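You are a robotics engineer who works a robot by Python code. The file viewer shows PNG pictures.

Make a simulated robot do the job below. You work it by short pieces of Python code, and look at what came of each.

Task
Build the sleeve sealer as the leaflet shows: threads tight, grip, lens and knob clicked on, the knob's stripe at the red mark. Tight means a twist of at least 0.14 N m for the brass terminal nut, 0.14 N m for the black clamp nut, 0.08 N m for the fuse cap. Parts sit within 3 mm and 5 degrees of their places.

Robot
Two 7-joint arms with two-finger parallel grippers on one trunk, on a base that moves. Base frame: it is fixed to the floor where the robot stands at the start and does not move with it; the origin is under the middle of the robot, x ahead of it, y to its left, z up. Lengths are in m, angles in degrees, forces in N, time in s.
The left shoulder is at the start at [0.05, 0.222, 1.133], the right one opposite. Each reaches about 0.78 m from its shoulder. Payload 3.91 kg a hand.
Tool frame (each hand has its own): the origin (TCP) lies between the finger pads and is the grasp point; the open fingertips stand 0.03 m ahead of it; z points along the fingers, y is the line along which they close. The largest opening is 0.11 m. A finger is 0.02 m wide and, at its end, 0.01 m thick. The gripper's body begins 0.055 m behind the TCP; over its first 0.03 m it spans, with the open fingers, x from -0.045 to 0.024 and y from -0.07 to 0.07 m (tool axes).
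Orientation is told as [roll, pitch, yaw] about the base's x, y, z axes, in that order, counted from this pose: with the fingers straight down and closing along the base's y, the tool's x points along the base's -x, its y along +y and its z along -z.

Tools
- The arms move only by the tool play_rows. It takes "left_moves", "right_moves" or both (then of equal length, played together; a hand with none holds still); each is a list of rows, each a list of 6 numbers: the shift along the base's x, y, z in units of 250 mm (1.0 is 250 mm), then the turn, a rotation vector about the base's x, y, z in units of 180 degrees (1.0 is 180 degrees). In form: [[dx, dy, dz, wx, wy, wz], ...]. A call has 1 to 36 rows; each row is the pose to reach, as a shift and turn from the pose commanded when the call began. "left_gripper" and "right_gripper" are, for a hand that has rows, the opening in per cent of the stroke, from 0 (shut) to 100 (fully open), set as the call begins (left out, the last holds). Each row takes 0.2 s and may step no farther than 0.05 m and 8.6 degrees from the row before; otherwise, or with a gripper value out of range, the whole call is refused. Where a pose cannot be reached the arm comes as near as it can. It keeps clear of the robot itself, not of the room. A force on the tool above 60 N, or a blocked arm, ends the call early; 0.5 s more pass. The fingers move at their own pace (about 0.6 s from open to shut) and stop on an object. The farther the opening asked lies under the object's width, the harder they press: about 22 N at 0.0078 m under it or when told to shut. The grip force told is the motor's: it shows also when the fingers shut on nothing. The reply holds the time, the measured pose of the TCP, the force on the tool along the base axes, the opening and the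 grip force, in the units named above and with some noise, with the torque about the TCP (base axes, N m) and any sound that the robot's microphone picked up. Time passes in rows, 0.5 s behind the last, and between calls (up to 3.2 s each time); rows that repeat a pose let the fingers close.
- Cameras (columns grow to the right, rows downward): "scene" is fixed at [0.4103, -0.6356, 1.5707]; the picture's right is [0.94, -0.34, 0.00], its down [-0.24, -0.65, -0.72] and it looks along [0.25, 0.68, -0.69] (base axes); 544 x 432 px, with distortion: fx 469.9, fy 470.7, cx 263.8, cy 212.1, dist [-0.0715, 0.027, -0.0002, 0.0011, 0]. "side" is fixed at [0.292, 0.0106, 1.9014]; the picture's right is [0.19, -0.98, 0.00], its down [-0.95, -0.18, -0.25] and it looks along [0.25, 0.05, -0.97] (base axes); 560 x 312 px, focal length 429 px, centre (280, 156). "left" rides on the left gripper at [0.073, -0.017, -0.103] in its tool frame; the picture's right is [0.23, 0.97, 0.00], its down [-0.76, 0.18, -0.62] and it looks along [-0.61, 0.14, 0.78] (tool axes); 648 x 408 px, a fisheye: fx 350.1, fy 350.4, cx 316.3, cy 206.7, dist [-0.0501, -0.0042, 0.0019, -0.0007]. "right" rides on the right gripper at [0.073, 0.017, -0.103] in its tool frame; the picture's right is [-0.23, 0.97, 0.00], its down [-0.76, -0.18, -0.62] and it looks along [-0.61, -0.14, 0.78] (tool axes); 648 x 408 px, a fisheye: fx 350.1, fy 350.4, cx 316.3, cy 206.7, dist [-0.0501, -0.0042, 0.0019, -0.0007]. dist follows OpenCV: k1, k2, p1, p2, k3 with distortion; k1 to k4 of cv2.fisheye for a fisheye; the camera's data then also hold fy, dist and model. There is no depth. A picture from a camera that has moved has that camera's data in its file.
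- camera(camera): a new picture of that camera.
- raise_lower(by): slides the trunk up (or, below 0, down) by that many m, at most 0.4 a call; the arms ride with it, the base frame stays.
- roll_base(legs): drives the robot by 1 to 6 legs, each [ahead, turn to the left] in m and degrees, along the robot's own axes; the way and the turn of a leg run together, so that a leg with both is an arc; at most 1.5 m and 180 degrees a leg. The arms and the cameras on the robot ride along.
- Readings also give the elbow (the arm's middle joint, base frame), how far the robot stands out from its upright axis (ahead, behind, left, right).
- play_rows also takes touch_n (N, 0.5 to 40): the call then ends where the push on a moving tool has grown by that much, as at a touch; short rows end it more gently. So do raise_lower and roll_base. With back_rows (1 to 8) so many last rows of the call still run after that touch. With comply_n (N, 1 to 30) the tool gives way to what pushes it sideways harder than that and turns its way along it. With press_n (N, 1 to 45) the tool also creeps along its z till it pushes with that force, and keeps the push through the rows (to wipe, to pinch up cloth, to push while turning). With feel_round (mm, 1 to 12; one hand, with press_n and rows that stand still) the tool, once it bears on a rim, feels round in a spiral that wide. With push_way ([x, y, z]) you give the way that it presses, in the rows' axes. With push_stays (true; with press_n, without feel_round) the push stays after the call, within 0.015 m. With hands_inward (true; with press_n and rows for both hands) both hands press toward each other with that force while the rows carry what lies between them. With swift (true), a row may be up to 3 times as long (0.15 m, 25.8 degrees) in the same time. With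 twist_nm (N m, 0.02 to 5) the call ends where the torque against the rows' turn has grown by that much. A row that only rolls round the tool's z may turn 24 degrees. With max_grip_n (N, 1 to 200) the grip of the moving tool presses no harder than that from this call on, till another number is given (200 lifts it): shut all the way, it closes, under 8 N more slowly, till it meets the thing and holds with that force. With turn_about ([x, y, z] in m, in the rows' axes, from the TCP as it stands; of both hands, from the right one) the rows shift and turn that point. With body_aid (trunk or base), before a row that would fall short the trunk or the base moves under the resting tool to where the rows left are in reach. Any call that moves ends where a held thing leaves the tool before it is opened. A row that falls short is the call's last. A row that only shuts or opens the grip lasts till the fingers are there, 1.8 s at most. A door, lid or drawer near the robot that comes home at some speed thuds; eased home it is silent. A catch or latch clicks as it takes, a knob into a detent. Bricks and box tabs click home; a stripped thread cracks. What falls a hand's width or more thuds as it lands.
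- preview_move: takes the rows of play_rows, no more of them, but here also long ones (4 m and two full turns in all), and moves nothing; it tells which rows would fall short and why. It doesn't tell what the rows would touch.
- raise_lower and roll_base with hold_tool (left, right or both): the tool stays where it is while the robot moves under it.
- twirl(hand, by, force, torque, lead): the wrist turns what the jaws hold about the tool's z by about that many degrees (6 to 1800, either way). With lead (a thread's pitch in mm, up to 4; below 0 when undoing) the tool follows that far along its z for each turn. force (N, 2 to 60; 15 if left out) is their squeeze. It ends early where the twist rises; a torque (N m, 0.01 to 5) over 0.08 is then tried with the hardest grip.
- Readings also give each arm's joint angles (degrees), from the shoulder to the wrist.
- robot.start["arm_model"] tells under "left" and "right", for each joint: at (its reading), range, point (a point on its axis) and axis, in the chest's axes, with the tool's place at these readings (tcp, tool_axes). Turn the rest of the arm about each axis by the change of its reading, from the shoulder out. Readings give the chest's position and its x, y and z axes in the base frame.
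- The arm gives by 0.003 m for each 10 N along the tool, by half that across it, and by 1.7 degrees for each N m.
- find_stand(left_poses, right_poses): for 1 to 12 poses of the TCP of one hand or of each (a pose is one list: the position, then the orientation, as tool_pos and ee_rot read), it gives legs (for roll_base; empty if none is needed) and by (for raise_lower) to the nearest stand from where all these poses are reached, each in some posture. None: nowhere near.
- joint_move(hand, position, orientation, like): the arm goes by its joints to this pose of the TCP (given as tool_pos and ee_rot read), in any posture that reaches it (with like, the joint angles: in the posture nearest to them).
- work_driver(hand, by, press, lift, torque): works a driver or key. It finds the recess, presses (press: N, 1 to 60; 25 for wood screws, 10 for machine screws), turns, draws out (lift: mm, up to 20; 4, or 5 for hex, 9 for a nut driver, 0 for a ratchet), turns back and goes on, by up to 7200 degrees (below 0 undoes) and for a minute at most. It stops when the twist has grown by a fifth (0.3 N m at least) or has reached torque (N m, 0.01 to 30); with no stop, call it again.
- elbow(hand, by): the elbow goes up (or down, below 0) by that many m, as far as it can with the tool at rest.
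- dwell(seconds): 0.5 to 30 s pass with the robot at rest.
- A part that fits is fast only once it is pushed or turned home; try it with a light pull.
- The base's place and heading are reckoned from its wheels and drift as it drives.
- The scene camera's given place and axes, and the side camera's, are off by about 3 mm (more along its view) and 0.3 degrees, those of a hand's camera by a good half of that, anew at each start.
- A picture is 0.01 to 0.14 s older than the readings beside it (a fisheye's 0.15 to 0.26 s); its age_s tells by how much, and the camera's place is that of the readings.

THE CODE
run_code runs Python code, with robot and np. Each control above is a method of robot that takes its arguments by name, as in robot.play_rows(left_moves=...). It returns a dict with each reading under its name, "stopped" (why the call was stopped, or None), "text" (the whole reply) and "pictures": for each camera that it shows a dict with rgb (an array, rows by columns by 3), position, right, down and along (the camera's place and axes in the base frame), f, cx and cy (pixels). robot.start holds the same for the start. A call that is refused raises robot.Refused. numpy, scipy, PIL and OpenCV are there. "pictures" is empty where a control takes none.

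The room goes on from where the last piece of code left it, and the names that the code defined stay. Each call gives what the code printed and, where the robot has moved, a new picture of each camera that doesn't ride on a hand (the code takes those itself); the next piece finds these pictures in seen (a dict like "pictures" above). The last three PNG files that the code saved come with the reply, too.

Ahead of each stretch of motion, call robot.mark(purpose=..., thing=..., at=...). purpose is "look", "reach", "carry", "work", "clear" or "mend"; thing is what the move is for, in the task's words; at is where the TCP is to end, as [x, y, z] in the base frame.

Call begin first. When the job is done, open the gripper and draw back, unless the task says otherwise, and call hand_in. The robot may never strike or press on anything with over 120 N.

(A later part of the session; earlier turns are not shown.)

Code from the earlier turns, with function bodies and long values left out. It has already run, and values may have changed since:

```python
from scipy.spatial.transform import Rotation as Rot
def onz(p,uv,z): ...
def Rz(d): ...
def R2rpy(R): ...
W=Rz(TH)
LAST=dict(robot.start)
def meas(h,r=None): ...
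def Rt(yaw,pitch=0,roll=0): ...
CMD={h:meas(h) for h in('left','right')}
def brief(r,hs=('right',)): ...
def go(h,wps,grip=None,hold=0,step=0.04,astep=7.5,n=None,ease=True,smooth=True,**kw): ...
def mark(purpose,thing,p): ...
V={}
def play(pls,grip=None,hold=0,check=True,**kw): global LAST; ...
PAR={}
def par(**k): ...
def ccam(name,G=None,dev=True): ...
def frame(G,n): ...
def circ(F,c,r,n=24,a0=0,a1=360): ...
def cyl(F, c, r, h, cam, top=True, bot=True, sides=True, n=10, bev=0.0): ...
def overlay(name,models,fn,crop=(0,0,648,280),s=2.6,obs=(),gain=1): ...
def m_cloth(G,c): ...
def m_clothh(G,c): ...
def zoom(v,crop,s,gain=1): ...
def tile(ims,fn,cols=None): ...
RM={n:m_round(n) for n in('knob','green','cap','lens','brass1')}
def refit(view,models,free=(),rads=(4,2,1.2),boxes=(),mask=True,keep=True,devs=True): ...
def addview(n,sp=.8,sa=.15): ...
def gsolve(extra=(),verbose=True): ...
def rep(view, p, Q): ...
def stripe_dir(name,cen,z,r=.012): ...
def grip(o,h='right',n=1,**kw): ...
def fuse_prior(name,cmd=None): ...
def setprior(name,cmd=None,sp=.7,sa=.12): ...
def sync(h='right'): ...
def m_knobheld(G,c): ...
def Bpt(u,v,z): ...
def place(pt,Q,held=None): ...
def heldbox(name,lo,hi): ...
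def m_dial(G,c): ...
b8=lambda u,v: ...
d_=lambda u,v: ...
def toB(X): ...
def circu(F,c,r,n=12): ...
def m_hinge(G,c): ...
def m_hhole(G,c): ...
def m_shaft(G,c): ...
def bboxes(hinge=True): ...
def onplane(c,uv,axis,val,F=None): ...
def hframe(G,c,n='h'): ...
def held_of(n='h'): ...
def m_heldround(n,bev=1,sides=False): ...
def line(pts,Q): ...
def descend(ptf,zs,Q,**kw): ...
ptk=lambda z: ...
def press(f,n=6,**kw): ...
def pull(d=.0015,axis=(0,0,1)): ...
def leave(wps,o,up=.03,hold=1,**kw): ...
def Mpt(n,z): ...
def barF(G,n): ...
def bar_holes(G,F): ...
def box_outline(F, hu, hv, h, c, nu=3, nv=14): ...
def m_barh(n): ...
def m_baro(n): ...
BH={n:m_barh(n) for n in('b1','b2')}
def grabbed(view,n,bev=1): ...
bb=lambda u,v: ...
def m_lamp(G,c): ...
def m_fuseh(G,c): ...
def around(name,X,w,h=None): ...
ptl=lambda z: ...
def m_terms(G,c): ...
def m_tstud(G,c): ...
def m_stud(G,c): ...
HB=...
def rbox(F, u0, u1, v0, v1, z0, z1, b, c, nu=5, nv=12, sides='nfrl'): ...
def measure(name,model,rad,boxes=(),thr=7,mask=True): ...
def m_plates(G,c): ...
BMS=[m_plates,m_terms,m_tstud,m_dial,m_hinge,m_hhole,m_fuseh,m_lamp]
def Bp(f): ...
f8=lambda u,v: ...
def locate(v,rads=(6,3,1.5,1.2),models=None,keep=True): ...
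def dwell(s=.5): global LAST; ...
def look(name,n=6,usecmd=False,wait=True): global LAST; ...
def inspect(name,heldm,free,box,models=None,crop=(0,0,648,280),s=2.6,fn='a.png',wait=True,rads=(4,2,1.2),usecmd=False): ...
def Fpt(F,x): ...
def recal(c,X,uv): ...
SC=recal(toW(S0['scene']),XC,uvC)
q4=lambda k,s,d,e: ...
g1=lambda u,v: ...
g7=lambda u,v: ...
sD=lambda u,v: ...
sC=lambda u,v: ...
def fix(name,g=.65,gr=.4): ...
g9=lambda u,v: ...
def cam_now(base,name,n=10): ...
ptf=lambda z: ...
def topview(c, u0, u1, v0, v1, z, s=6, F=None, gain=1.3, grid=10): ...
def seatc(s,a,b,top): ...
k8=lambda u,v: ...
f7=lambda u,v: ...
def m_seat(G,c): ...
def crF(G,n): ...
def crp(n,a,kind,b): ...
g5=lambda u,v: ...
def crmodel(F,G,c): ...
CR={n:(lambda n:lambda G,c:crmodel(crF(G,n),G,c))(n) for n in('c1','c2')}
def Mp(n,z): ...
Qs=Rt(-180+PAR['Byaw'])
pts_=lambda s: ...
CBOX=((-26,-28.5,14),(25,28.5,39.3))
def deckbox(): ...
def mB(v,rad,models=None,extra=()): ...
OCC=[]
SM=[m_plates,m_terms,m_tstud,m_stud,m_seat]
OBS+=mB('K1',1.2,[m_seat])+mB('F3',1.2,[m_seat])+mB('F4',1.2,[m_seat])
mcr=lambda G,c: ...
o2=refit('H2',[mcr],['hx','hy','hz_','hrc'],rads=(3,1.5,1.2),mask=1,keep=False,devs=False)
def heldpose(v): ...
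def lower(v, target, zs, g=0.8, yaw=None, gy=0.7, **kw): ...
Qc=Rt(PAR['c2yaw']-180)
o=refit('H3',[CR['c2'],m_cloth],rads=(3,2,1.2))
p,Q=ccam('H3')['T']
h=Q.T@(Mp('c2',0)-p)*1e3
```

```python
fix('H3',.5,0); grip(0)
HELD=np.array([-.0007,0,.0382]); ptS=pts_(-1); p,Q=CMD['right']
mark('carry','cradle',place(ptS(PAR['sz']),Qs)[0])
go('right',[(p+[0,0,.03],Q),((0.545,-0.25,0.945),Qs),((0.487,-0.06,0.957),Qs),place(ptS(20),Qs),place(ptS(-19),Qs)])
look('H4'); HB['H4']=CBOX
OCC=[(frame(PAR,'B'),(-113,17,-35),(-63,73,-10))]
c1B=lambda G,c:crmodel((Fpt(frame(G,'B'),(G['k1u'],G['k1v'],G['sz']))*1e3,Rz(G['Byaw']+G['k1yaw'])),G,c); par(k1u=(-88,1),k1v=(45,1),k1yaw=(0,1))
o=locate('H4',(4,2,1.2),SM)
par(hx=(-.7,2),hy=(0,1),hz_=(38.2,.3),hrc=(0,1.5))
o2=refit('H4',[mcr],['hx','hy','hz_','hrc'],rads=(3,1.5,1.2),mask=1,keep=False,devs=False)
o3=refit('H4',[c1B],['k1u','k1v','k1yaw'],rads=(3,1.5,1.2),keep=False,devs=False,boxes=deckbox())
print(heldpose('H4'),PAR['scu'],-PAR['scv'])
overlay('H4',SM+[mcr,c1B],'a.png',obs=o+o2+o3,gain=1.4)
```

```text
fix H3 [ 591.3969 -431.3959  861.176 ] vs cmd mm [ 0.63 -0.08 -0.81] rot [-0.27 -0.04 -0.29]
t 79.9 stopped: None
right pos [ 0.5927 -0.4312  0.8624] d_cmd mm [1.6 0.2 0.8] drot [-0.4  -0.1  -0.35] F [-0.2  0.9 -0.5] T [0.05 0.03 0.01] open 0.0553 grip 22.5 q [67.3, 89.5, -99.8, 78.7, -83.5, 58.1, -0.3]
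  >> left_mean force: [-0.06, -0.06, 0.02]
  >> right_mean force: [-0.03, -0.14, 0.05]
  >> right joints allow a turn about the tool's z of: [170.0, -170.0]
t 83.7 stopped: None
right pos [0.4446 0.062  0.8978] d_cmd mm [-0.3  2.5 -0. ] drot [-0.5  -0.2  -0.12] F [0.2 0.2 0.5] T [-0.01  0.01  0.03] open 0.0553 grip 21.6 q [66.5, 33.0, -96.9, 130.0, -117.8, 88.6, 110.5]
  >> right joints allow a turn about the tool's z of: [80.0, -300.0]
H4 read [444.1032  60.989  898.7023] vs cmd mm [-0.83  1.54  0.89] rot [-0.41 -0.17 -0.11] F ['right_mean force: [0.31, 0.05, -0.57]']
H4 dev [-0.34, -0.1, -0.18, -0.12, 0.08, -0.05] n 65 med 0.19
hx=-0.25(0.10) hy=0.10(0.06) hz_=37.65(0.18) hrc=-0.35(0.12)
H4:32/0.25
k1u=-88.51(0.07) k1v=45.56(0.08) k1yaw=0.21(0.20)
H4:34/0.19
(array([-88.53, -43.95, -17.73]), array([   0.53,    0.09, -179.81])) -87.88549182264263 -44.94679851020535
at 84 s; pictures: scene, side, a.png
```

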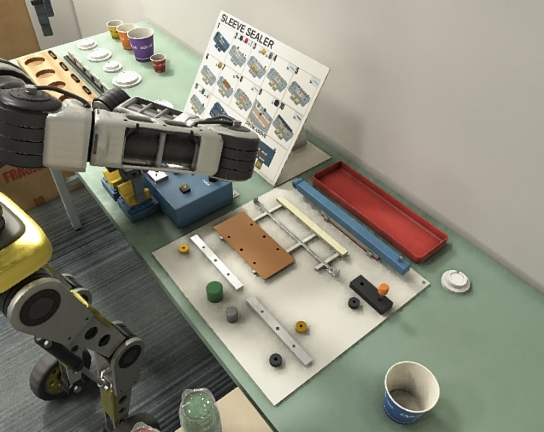

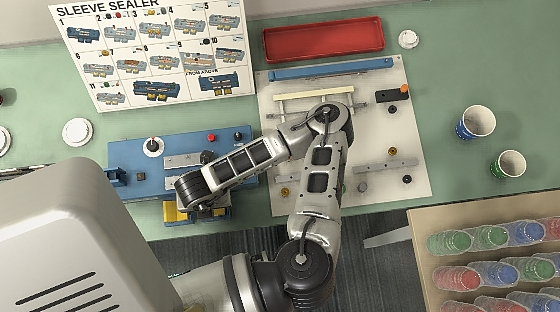

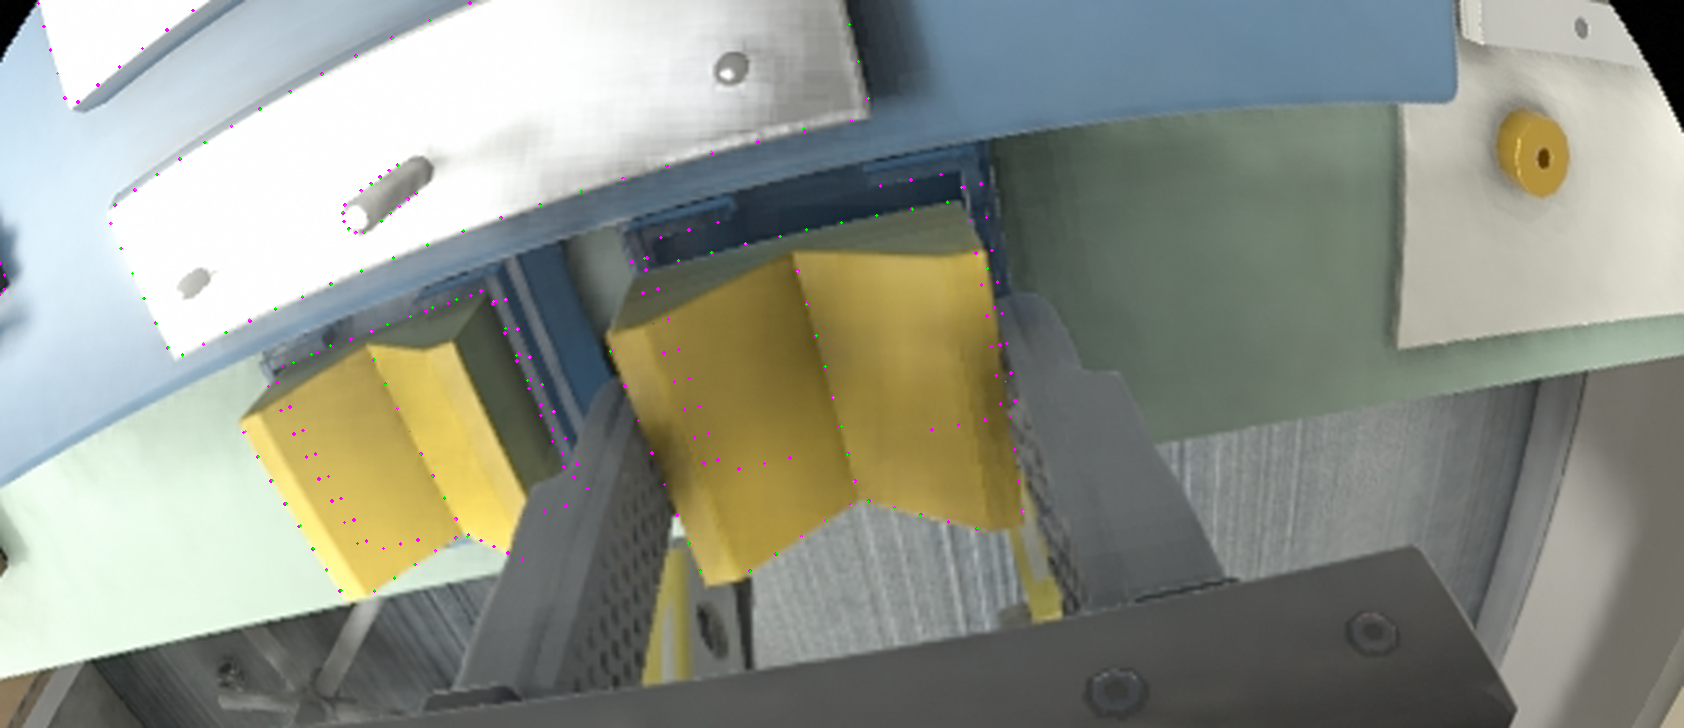

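```python
r=lower('H4',(PAR['scu'],-PAR['scv']),[-20,-24,-27.5,-30,-32.5,-35,-36.5],touch_n=3)
```

```text
shift [ 0.52 -0.79]
t 86.2 stopped: stopped in row 7 (right hand): the force on the tool changed by as much as was asked; the commanded pose now lies on the row's line, as far along as the tool got
right pos [0.4431 0.0591 0.8825] d_cmd mm [-2.3  0.4  3.5] drot [-0.4  -0.2  -0.12] F [-1.2 -0.5 -0.5] T [0.02 0.04 0.  ] open 0.0553 grip 22.1 q [64.7, 33.5, -98.3, 128.7, -120.4, 86.9, 109.4]
  >> right joints allow a turn about the tool's z of: [80.0, -300.0]
  >> stopped in row 7 (right hand): the force on the tool changed by as much as was asked; the commanded pose now lies on the row's line, as far along as the tool got
   synced [0.4434 0.0589 0.8819]
held (by readings) in B [-88.82 -45.84 -34.33]
at 86 s; pictures: scene, side
```

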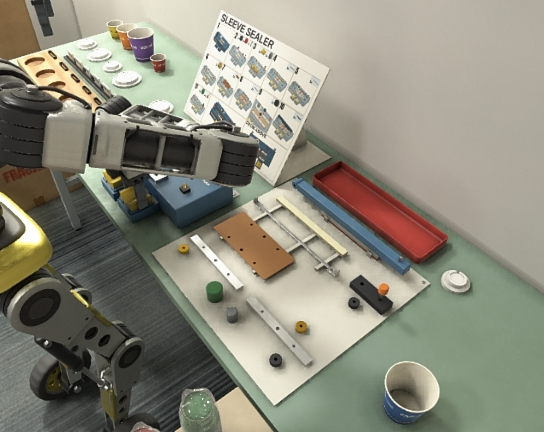

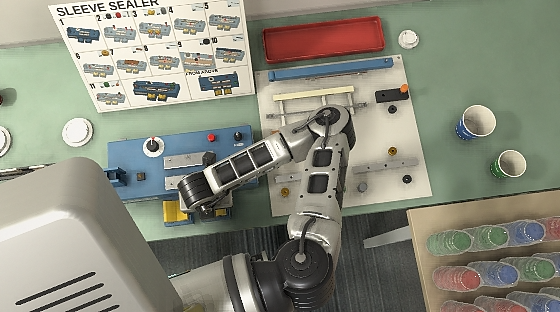

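```python
Qc=Rt(-80)
mark('reach','fuse cap',Mp('cap',39))
leave([((0.485,-0.02,0.95),Rt(-155)),((0.49,-0.2,0.94),Rt(-110)),(Mp('cap',85),Qc),(Mp('cap',66),Qc)],.068,up=.045,hold=0)
look('I1',usecmd=True); ML=[RM['cap'],RM['green'],BH['b2'],BH['b1'],m_cloth,m_clothh]; o=refit('I1',ML,rads=(3,2,1.2))
overlay('I1',ML,'a.png',obs=o)
```

```text
t 90.5 stopped: None
right pos [ 0.4464 -0.3139  0.8893] d_cmd mm [-0.8  0.5  0.3] drot [0.08 0.12 0.1 ] F [-0.3 -0.9 -0.5] T [ 0.04  0.02 -0.01] open 0.0683 grip 0.2 q [67.5, 112.9, -105.3, 126.6, -105.8, 56.3, -70.9]
  >> right joints allow a turn about the tool's z of: [250.0, -100.0]
I1 read [ 447.0983 -314.2771  889.5501] vs cmd mm [-0.14  0.15  0.57] rot [0.04 0.12 0.05] F ['right_mean force: [0.37, -0.13, -0.05]']

I1:30/0.19  I1:5/0.53  I1:5/0.30  I1:18/0.29  I1:8/0.18
I1 dev [0.15, -0.18, -1.22, -0.07, 0.09, 0.06]
at 91 s; pictures: scene, side, a.png
```

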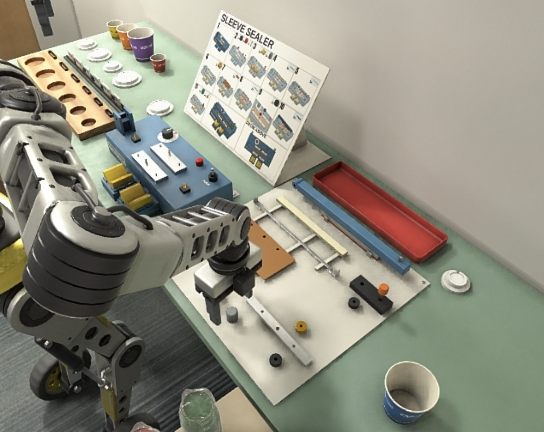

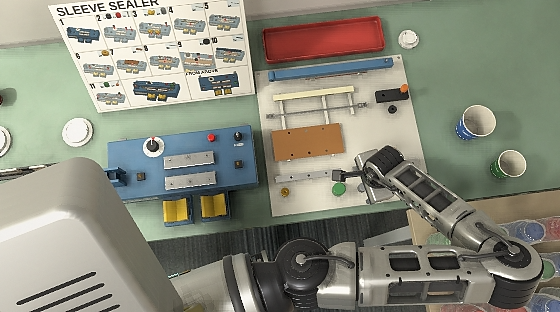

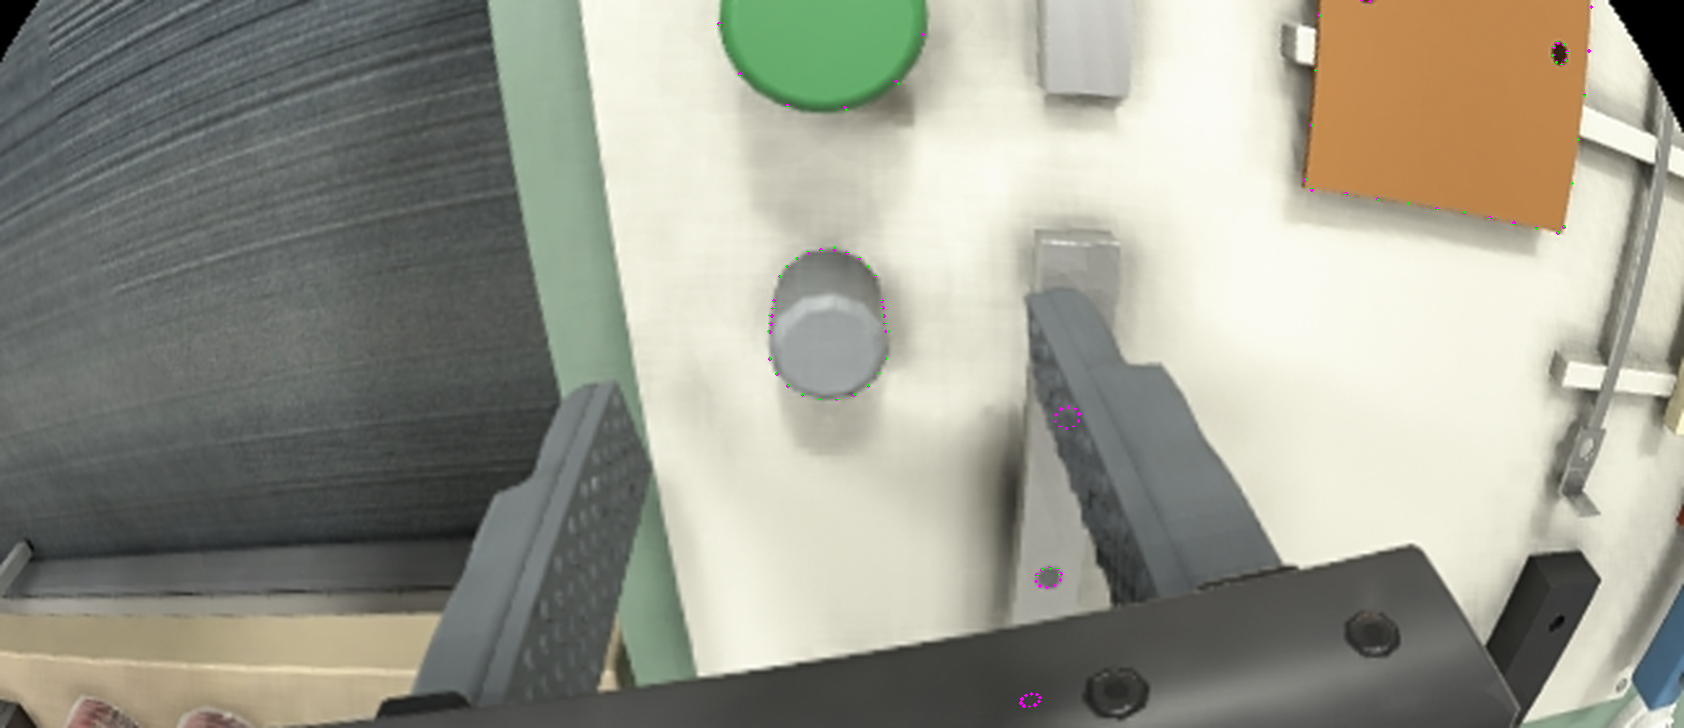

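```python
def flats(view,cen,r,z,N=12):
    # azimuth (map, mod 360/N) of a flat's normal, from the far half of the top outline
    c=ccam(view); d=c['position']-cen; az=np.degrees(np.arctan2(d[1],d[0])); F=(np.array([cen[0]*1e3,cen[1]*1e3,z]),np.eye(3))
    m=lambda G,cc:[circ(F,(0,0,0),r,90,az+90,az+270)]; o=measure(view,m,2,mask=1)
    X=onz(c,o['m'],z*1e-3)*1e3-F[0]; t=np.arctan2(X[:,1],X[:,0]); R=np.hypot(X[:,0],X[:,1])
    A=np.stack([t*0+1,np.cos(t),np.sin(t),np.cos(N*t),np.sin(N*t)],1); k=np.linalg.lstsq(A,R,rcond=None)[0]
    ph=(np.degrees(np.arctan2(k[4],k[3]))/N+180/N)%(360/N); print('r',k[0].round(2),'amp',np.hypot(k[3],k[4]).round(3),'flat normal at',ph.round(1)); return ph
def near_flat(ph,yaw,N=12): return yaw+((ph-(yaw+90))+180/N)%(360/N)-180/N
gsolve(['capu','capv','capr','caph'])
ph=flats('I1',Mp('cap',0),PAR['capr']-.2,PAR['Mz']+PAR['caph']-.5); ph2=flats('E2',Mp('cap',0),PAR['capr']-.2,PAR['Mz']+PAR['caph']-.5)
y=near_flat(ph,-80); print(y); fix('I1')
go('right',[(Mp('cap',37),Rt(y))],grip=.034,step=.015); grip(0)
look('I2',usecmd=True); o=refit('I2',ML[1:],rads=(3,2,1.2))
mh,o2=grabbed('I2','cap'); HELD=held_of()
overlay('I2',ML[1:]+[mh],'a.png',obs=o+o2)
```

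```text
mx=-0.59(0.21) my=-1.44(0.15) mz=-1.55(0.34) ma=0.01(0.04) mb=-0.08(0.05) mc=-0.20(0.05) Bu=531.85(0.25) Bv=104.99(0.24) Bz=878.72(0.41) Byaw=0.42(0.05) Mz=823.24(0.41) capu=447.24(0.25) capv=-314.30(0.27) capr=10.73(0.03) caph=23.62(0.13)
   G4 [-0.32, -0.15, -0.97, 0.03, 0.05, 0.09] med 0.25
   H1 [-0.21, 0.33, -0.58, 0.03, 0.08, 0.01] med 0.14
   H2 [0.3, -0.66, -0.31, -0.04, -0.04, 0.09] med 0.18
   H3 [-0.13, -0.08, -0.6, -0.05, 0.01, -0.1] med 0.21
   H4 [-0.24, -0.07, -0.16, -0.1, 0.04, -0.04] med 0.17
   I1 [0.15, -0.05, -0.95, -0.07, 0.09, 0.06] med 0.22
r 10.67 amp 0.095 flat normal at 8.4
r 10.87 amp 0.156 flat normal at 7.7
-81.5884082802421
fix I1 [ 447.2499 -314.3269  888.6047] vs cmd mm [ 0.01  0.1  -0.38] rot [-0.03  0.21  0.1 ]
t 92.2 stopped: None
right pos [ 0.4481 -0.3152  0.8597] d_cmd mm [ 0.9 -0.9 -0.5] drot [-0.01  0.1   0.09] F [0.4 0.1 0.2] T [-0.    0.03  0.01] open 0.0341 grip 0.0 q [65.9, 108.6, -109.5, 123.2, -109.2, 51.0, -66.6]
  >> right joints allow a turn about the tool's z of: [260.0, -110.0]
t 92.7 stopped: None
right pos [ 0.4484 -0.3149  0.8602] d_cmd mm [ 1.1 -0.6 -0. ] drot [-0.28 -0.14  0.09] F [-0.7  0.2  0.4] T [ 0.02  0.02 -0.01] open 0.0206 grip 21.9 q [65.9, 108.8, -109.5, 123.6, -110.0, 50.9, -65.9]
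  >> left_mean force: [0.09, -0.12, -0.08]
  >> right_mean force: [-0.01, 0.0, -0.53]
  >> right joints allow a turn about the tool's z of: [260.0, -110.0]
I2 read [ 447.6095 -315.195   860.032 ] vs cmd mm [ 0.37 -0.89 -0.21] rot [-0.22 -0.06  0.08] F ['right_mean force: [0.17, -0.44, 0.0]']

I2:6/0.26  I2:10/0.19  I2:16/0.17
I2 dev [0.31, 0.42, 0.09, -0.18, -0.05, -0.06]
expected [ 0.8294 -0.6262 36.8814]
hx=0.92(0.13) hy=0.06(0.09) hz_=36.80(0.23)
I2:22/0.17
bottom z 823.3239882593324
at 93 s; pictures: scene, side, a.png
```

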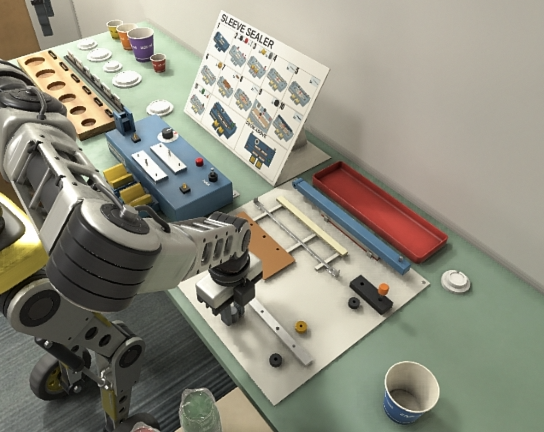

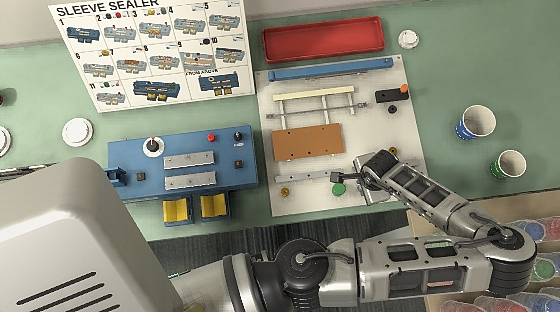

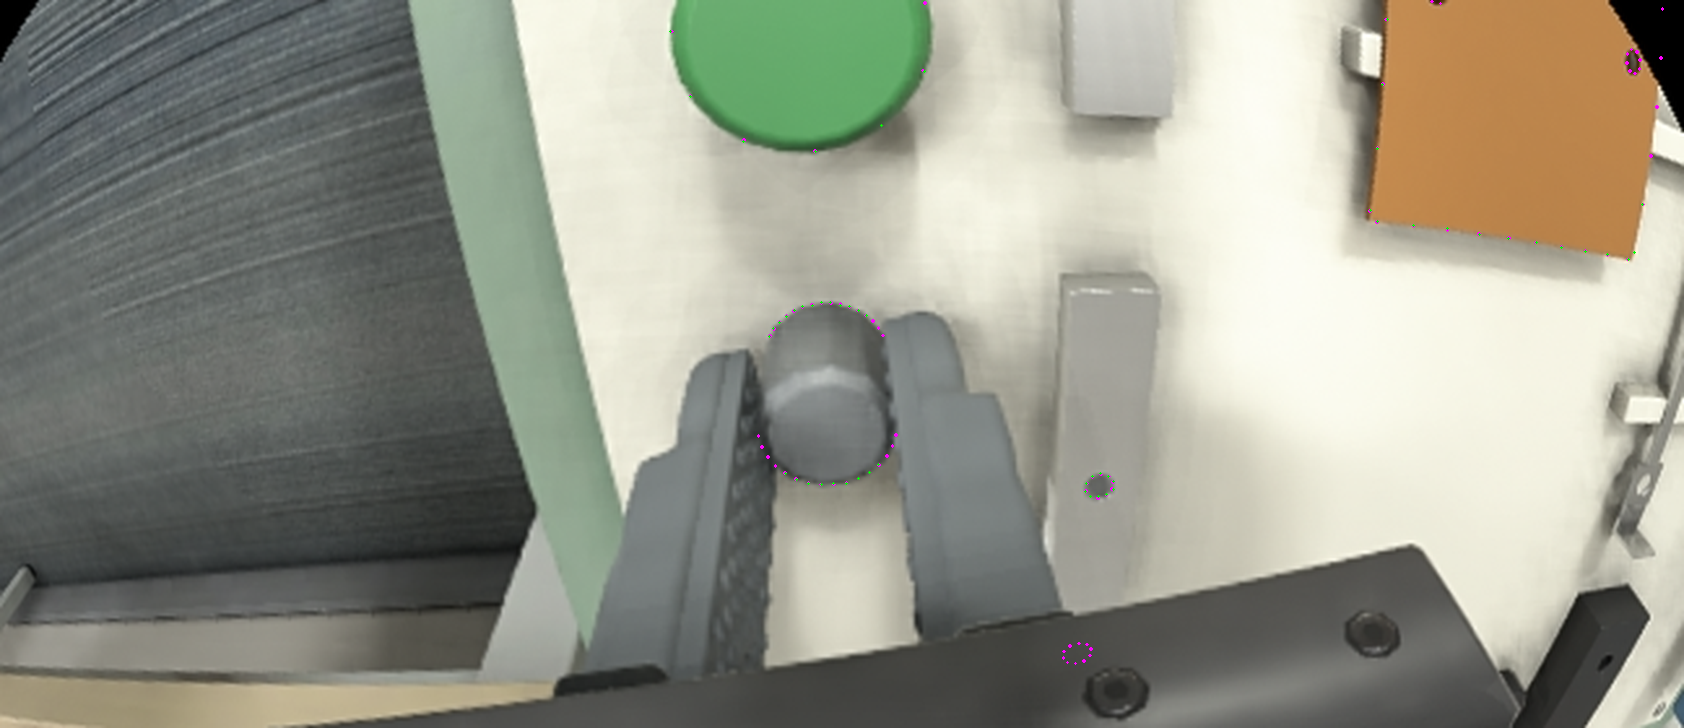

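```python
fix('I2',.5,0)
Qf=Rt(20); p,Q=CMD['right']
mark('carry','fuse cap',place(ptf(18),Qf)[0])
go('right',[(p+[.003,0,.035],Q),((0.52,-0.22,0.945),Rt(-45)),((0.585,-0.07,0.975),Rt(5)),place(ptf(60),Qf),place(ptf(42),Qf)])
CAPB=((-10.5,-11,12),(12,11,37.5))
inspect('I3',[mh],['hx','hy','hz_'],CAPB,usecmd=True)
print(heldpose('I3'))
```

```text
fix I2 [ 447.916  -314.7756  860.1248] vs cmd mm [ 0.67 -0.47 -0.11] rot [-0.4  -0.11  0.02]
t 97.1 stopped: None
right pos [ 0.6049 -0.0201  0.9577] d_cmd mm [ 1.6 -0.8  0.2] drot [ 0.07 -0.19 -0.3 ] F [-0.4  0.2 -1.1] T [ 0.03 -0.01 -0.03] open 0.0206 grip 21.8 q [79.1, 50.7, -89.3, 112.5, -99.5, 85.4, -125.6]
  >> right joints allow a turn about the tool's z of: [300.0, -40.0]
I3 read [604.1883 -19.5648 957.5277] vs cmd mm [ 0.83 -0.33  0.02] rot [ 0.06 -0.15 -0.21] F ['right_mean force: [-0.29, -0.17, -0.34]']
I3 dev [0.06, -0.65, -0.52, 0.11, 0.01, -0.04] n 121 med 0.2
hx=1.06(0.14) hy=0.06(0.11) hz_=37.07(0.24)
I3:20/0.24
held in B [  70.55 -125.92   41.22] tcp in B [  71.48 -125.73   78.3 ]
(array([  70.55, -125.92,   41.22]), array([ 0.11, -0.19, 19.68]))
at 98 s; pictures: scene, side, a.png
```

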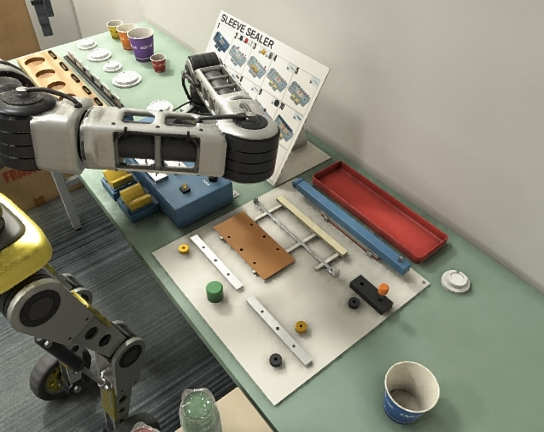

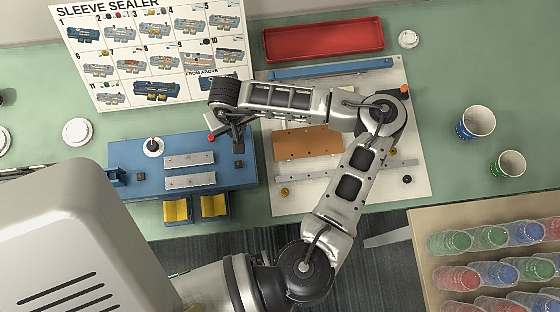

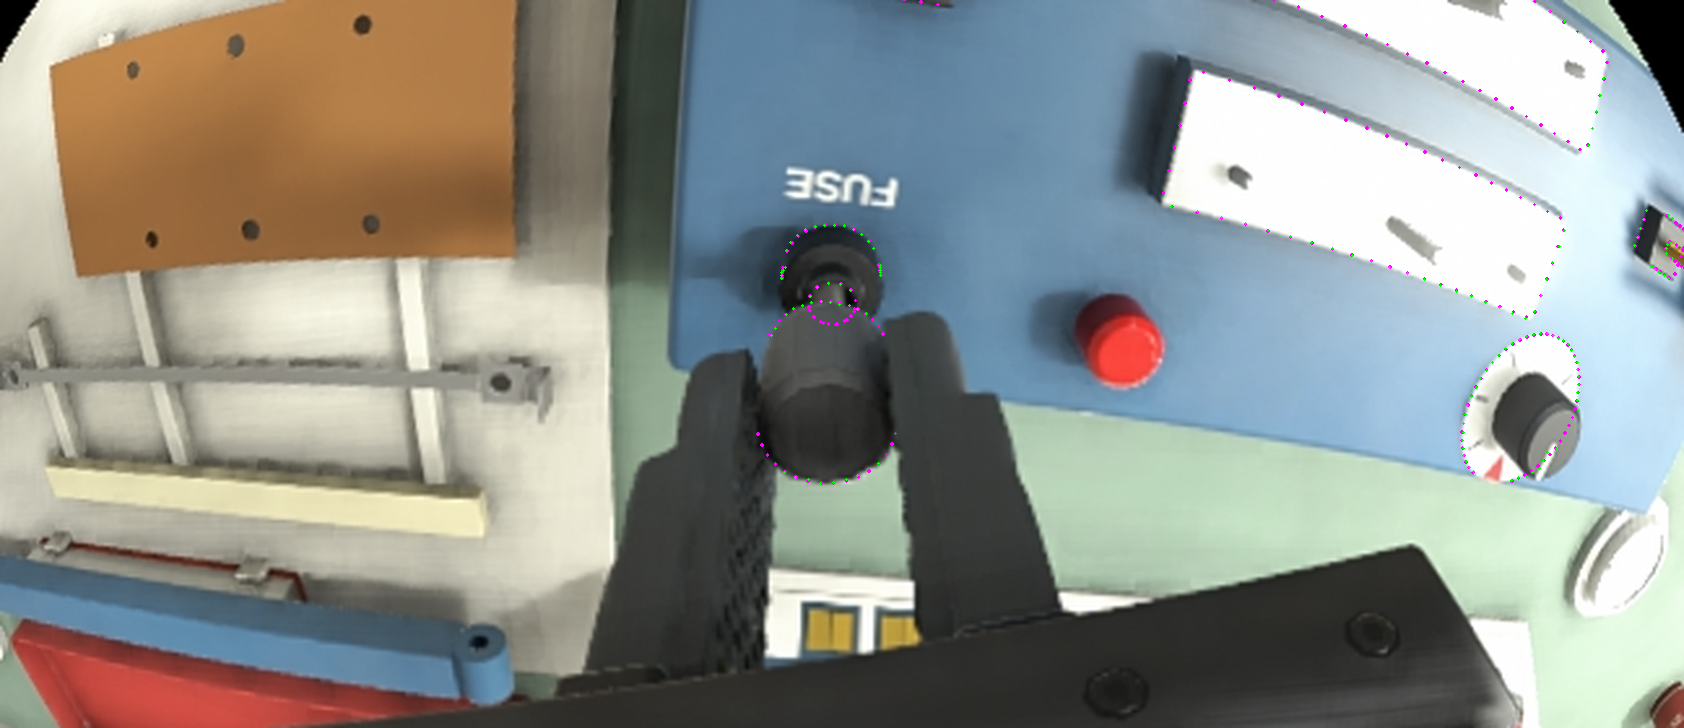

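```python
OCC+=[(frame(PAR,'B'),(58,71,0),(86,99,18)),(frame(PAR,'B'),(-113,-73,-35),(-63,-17,-10))]
r=lower('I3',(69.7,-125.0),[38,33,28,24,21,18.5,16,13.5,11],touch_n=3)
```

```text
shift [-0.68  0.74]
t 99.7 stopped: stopped in row 8 (right hand): the force on the tool changed by as much as was asked; the commanded pose now lies on the row's line, as far along as the tool got
right pos [ 0.6043 -0.0186  0.9329] d_cmd mm [ 1.7 -0.1  5.6] drot [ 0.26 -0.12  0.1 ] F [1.1 0.3 1. ] T [ 0.   -0.03  0.01] open 0.0206 grip 22.0 q [76.4, 50.0, -90.6, 111.3, -102.3, 82.8, -126.0]
  >> right joints allow a turn about the tool's z of: [300.0, -40.0]
  >> stopped in row 8 (right hand): the force on the tool changed by as much as was asked; the commanded pose now lies on the row's line, as far along as the tool got
   synced [ 0.6042 -0.0189  0.9331]
held (by readings) in B [  70.51 -124.63   17.34]
at 100 s; pictures: scene, side
```

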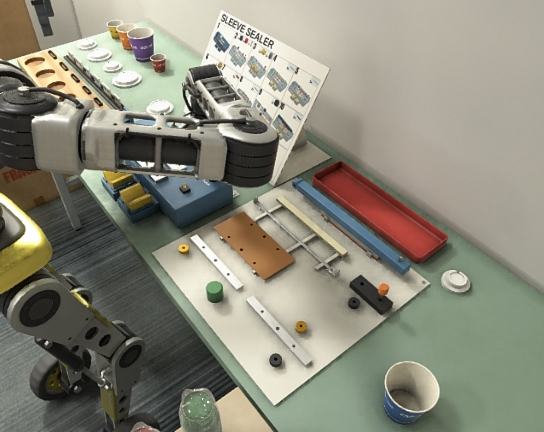

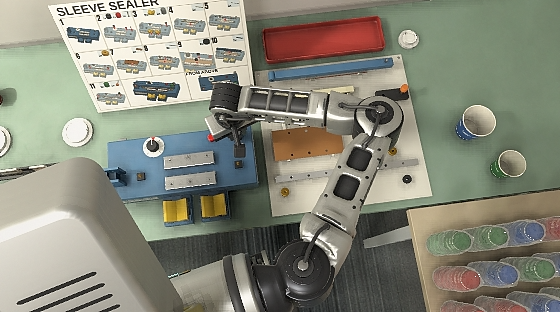

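```python
inspect('I4',[mh],['hx','hy','hz_'],CAPB,crop=(230,50,480,230),s=5); print(heldpose('I4'), PAR['fu'],PAR['fv'],PAR['fh2'])
```

```text
I4 read [604.1887 -18.9886 933.1037] vs cmd mm [-0.   -0.05 -0.03] rot [ 0.04 -0.06  0.  ] F ['right_mean force: [0.45, 1.16, -0.11]']
I4 dev [-0.62, -0.02, -0.33, -0.15, 0.07, -0.0] n 77 med 0.17
hx=1.06(0.13) hy=0.07(0.09) hz_=37.12(0.24)
I4:22/0.19
held in B [  69.88 -124.74   16.94] tcp in B [  70.81 -124.52   54.06]
(array([  69.88, -124.74,   16.94]), array([ 0.05, -0.17, 20.1 ])) 69.71408023427051 -124.75754839045393 18.538791709838844
at 100 s; pictures: scene, side, a.png
```

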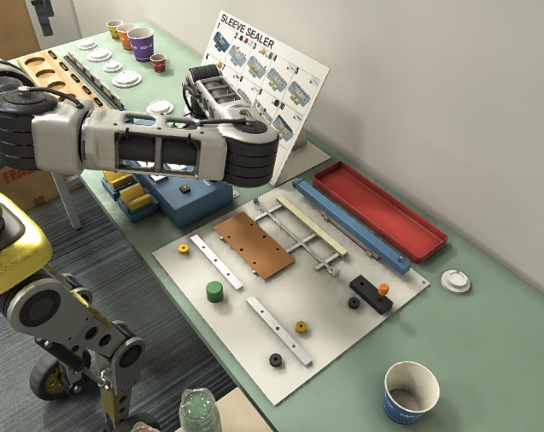

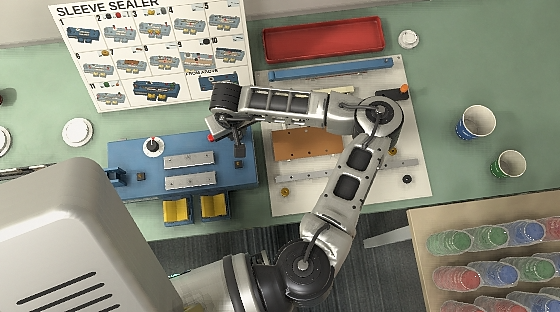

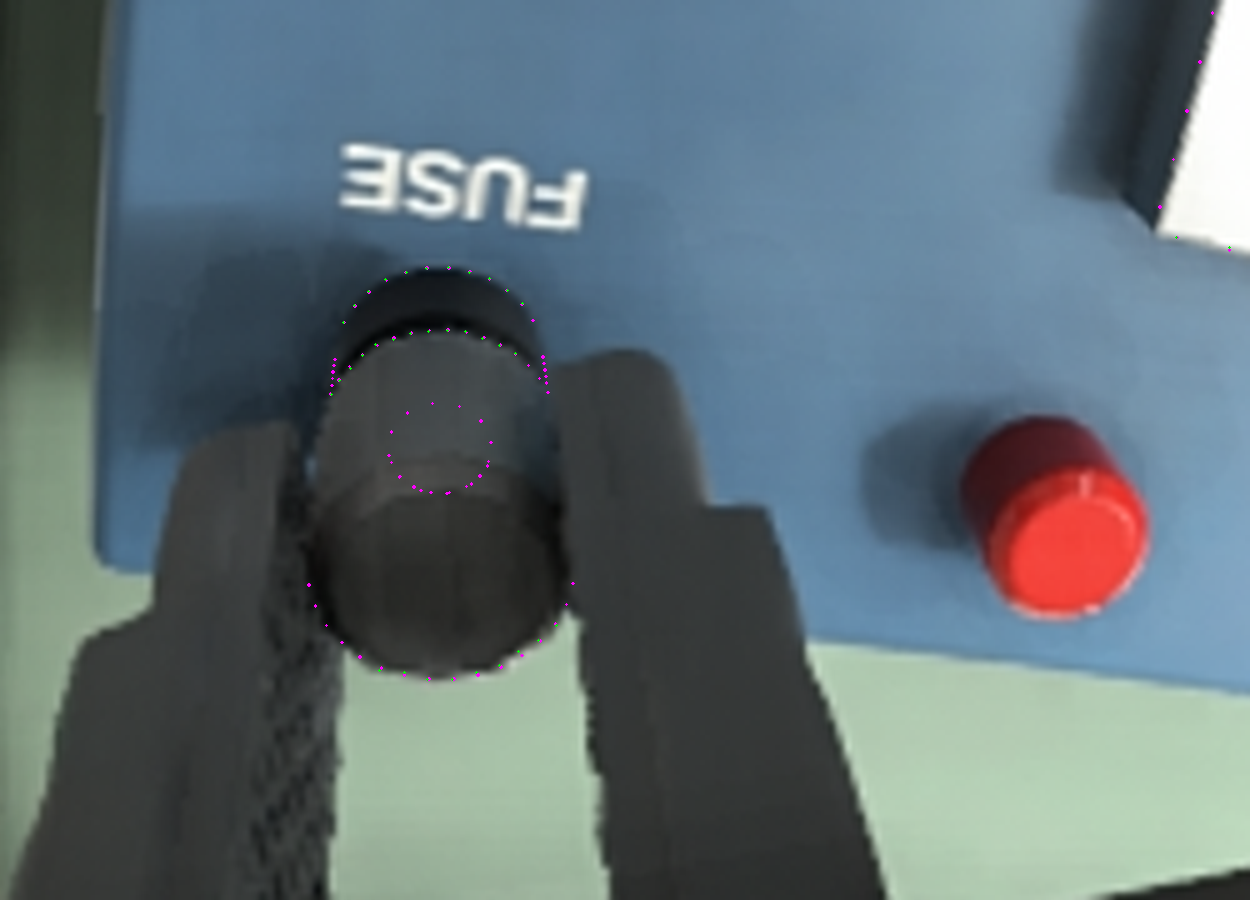

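```python
def screw(deg,per=14,press=4,twist=.12,about=None,**kw):
    global LAST
    p,Q=CMD['right']; n=int(np.ceil(abs(deg)/per)); ax=np.array([0,0,-1.])
    rows=[[0,0,0]+[float(x) for x in ax*deg*(i+1)/n/180] for i in range(n)]
    a=dict(right_moves=rows,twist_nm=twist,**kw)
    if press: a['press_n']=press
    if about is not None: a['turn_about']=[float(x) for x in W@Q@about]
    y0=R2rpy(meas('right')[1])[2]; z0=meas('right')[0][2]; q0=LAST['right_joint angles'][6]
    r=robot.play_rows(**a); LAST=r; CMD['right']=meas('right'); brief(r); sync()
    print('turned',round(r['right_joint angles'][6]-q0,1),'sank mm',round((z0-meas('right')[0][2])*1e3,2)); return r
mark('work','fuse cap',CMD['right'][0]-[0,0,.005])
r=screw(280,about=held_of())
```

```text
t 104.7 stopped: None
right pos [ 0.6034 -0.0167  0.9323] d_cmd mm [0. 0. 0.] drot [0. 0. 0.] F [ 0.8 -0.2  4.9] T [-0.03  0.06  0.03] open 0.0206 grip 22.7 q [55.9, 46.9, -65.4, 111.3, -111.7, 96.4, 150.3]
  >> right joints allow a turn about the tool's z of: [20.0, -320.0]
turned 276.3 sank mm 0.6
at 105 s; pictures: scene, side
```

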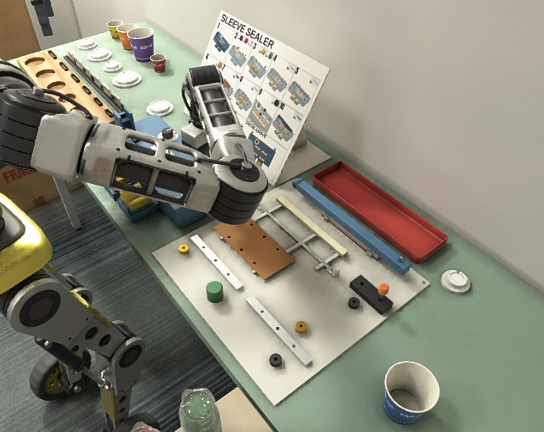

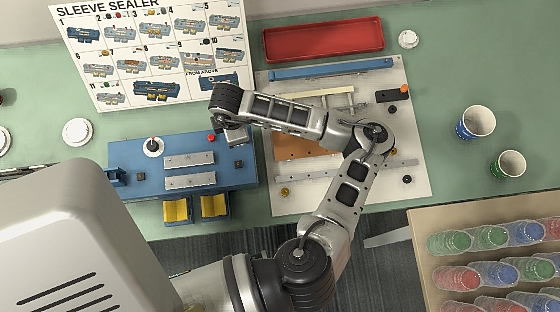

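```python
print(LAST['right_elbow'],LAST['chest position'])
inspect('I5',[mh],['hx','hy','hz_'],CAPB); print(heldpose('I5'))
```

```text
[0.5511, -0.1182, 1.0973] [0.1364, 0.1353, 1.2106]
I5 read [603.3579 -16.8474 932.1505] vs cmd mm [-0.03  0.01 -0.  ] rot [-0.   -0.01 -0.01] F ['right_mean force: [0.74, 0.61, 4.18]']
I5 dev [-1.2, -1.11, -0.91, 0.0, -0.08, 0.21] n 43 med 0.21
hx=0.99(0.13) hy=0.03(0.10) hz_=37.02(0.24)
I5:21/0.23
held in B [  69.65 -124.38   15.51] tcp in B [  69.41 -123.46   52.53]
(array([  69.65, -124.38,   15.51]), array([-0.18, -0.07, 99.9 ]))
at 105 s; pictures: scene, side, a.png
```

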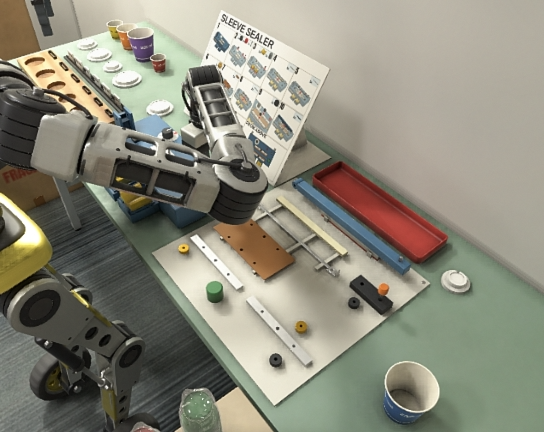

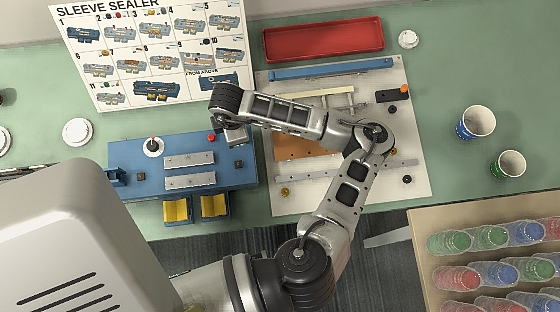

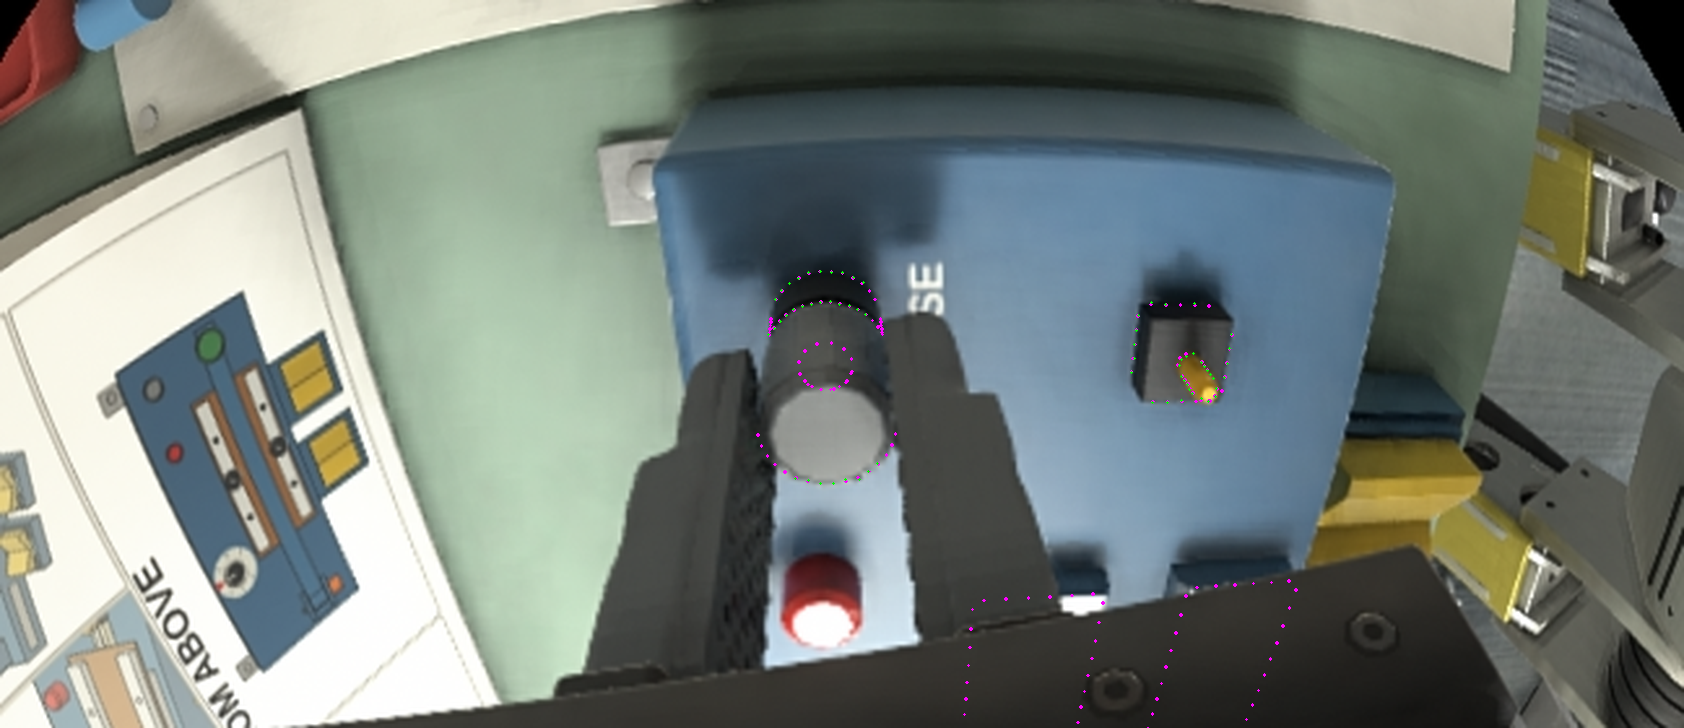

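```python
def rewind(deg,o,shift=(0,0,0)):
    global LAST
    n=int(np.ceil(deg/22)); s=[float(x) for x in W@np.array(shift)/.25]
    rows=[[0,0,0,0,0,0],s+[0,0,0]]+[s+[0,0,deg*(i+1)/n/180] for i in range(n)]
    r=robot.play_rows(right_moves=rows,right_gripper=o/.11*100); LAST=r; CMD['right']=meas('right'); brief(r); sync(); return r
def twirl(by,torque,lead,force=15):
    global LAST
    z0=meas('right')[0][2]; r=robot.twirl(hand='right',by=by,force=force,torque=torque,lead=lead); LAST=r; CMD['right']=meas('right'); brief(r); sync(); print('sank mm',round((z0-meas('right')[0][2])*1e3,2)); return r
p,Q=ccam('I5')['T']; sh=Q@held_of()*[1,1,0]+np.array([0,0,.0015]); print(sh)
rewind(200,.029,sh)
r=twirl(1200,.12,1.5)
```

```text
[ 0.0003 -0.0009  0.0015]
t 108.7 stopped: None
right pos [ 0.6017 -0.0174  0.9326] d_cmd mm [0. 0. 0.] drot [0. 0. 0.] F [ 1.1 -0.1  0.5] T [-0.03 -0.01  0.02] open 0.0287 grip 0.1 q [68.6, 49.4, -81.4, 111.4, -105.8, 87.9, -47.0]
  >> right joints allow a turn about the tool's z of: [220.0, -120.0]
t 158.1 stopped: the twist at the wrist rose to the torque asked for
right pos [ 0.6036 -0.0187  0.9295] d_cmd mm [0. 0. 0.] drot [0. 0. 0.] F [-0.3  0.1  0.7] T [ 0.01  0.02 -0.03] open 0.0343 grip 0.1 q [61.1, 48.0, -72.9, 110.9, -109.9, 92.8, -32.0]
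  >> left_mean force: [0.25, 0.05, -0.11]
  >> right_mean force: [0.18, -0.29, -0.06]
  >> fingers rolled: 794.0
  >> strokes: 7
  >> stopped: the twist at the wrist rose to the torque asked for
sank mm 3.1
at 158 s; pictures: scene, side
```

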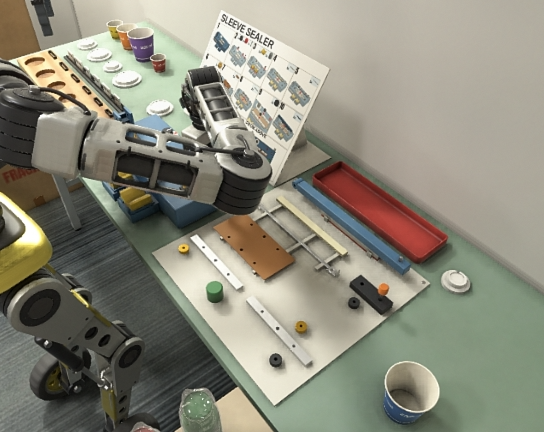

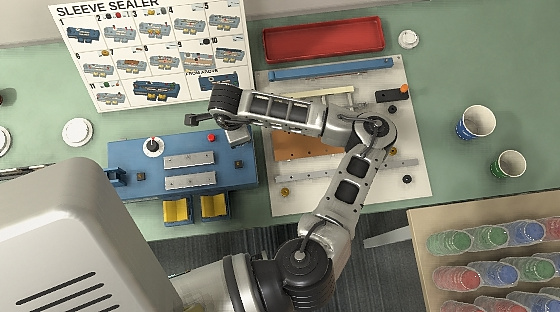

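```python
look('I6',wait=False); HB['I6']=((-12,-12,12),(12,12,37)); o=locate('I6',(3,2,1.2))
par(kz=(12,3)); mcap=lambda G,c:cyl(frame(G,'B'),(G['fu'],G['fv'],G['kz']),G['capr'],G['caph'],c,bev=1,n=14)
o2=refit('I6',[mcap],['kz'],rads=(3,1.5),mask=1,keep=False,devs=False)
s=cam_now(SC,'scene')
tile([overlay('I6',[mcap,m_fuseh],None,(260,70,380,210),6,gain=1.8),zoom(V['G3'],(280,70,360,150),9,1.8)],'a.png'); overlay('I6',BMS,'b.png',obs=o)
```

```text
I6 read [602.7924 -19.3969 928.5172] vs cmd mm [0. 0. 0.] rot [0. 0. 0.] F ['right_mean force: [0.18, -0.29, -0.06]']
I6 dev [0.01, 0.09, -0.11, 0.08, 0.08, 0.06] n 54 med 0.3
kz=12.73(0.11)
I6:34/0.49
at 158 s; pictures: a.png, b.png
```

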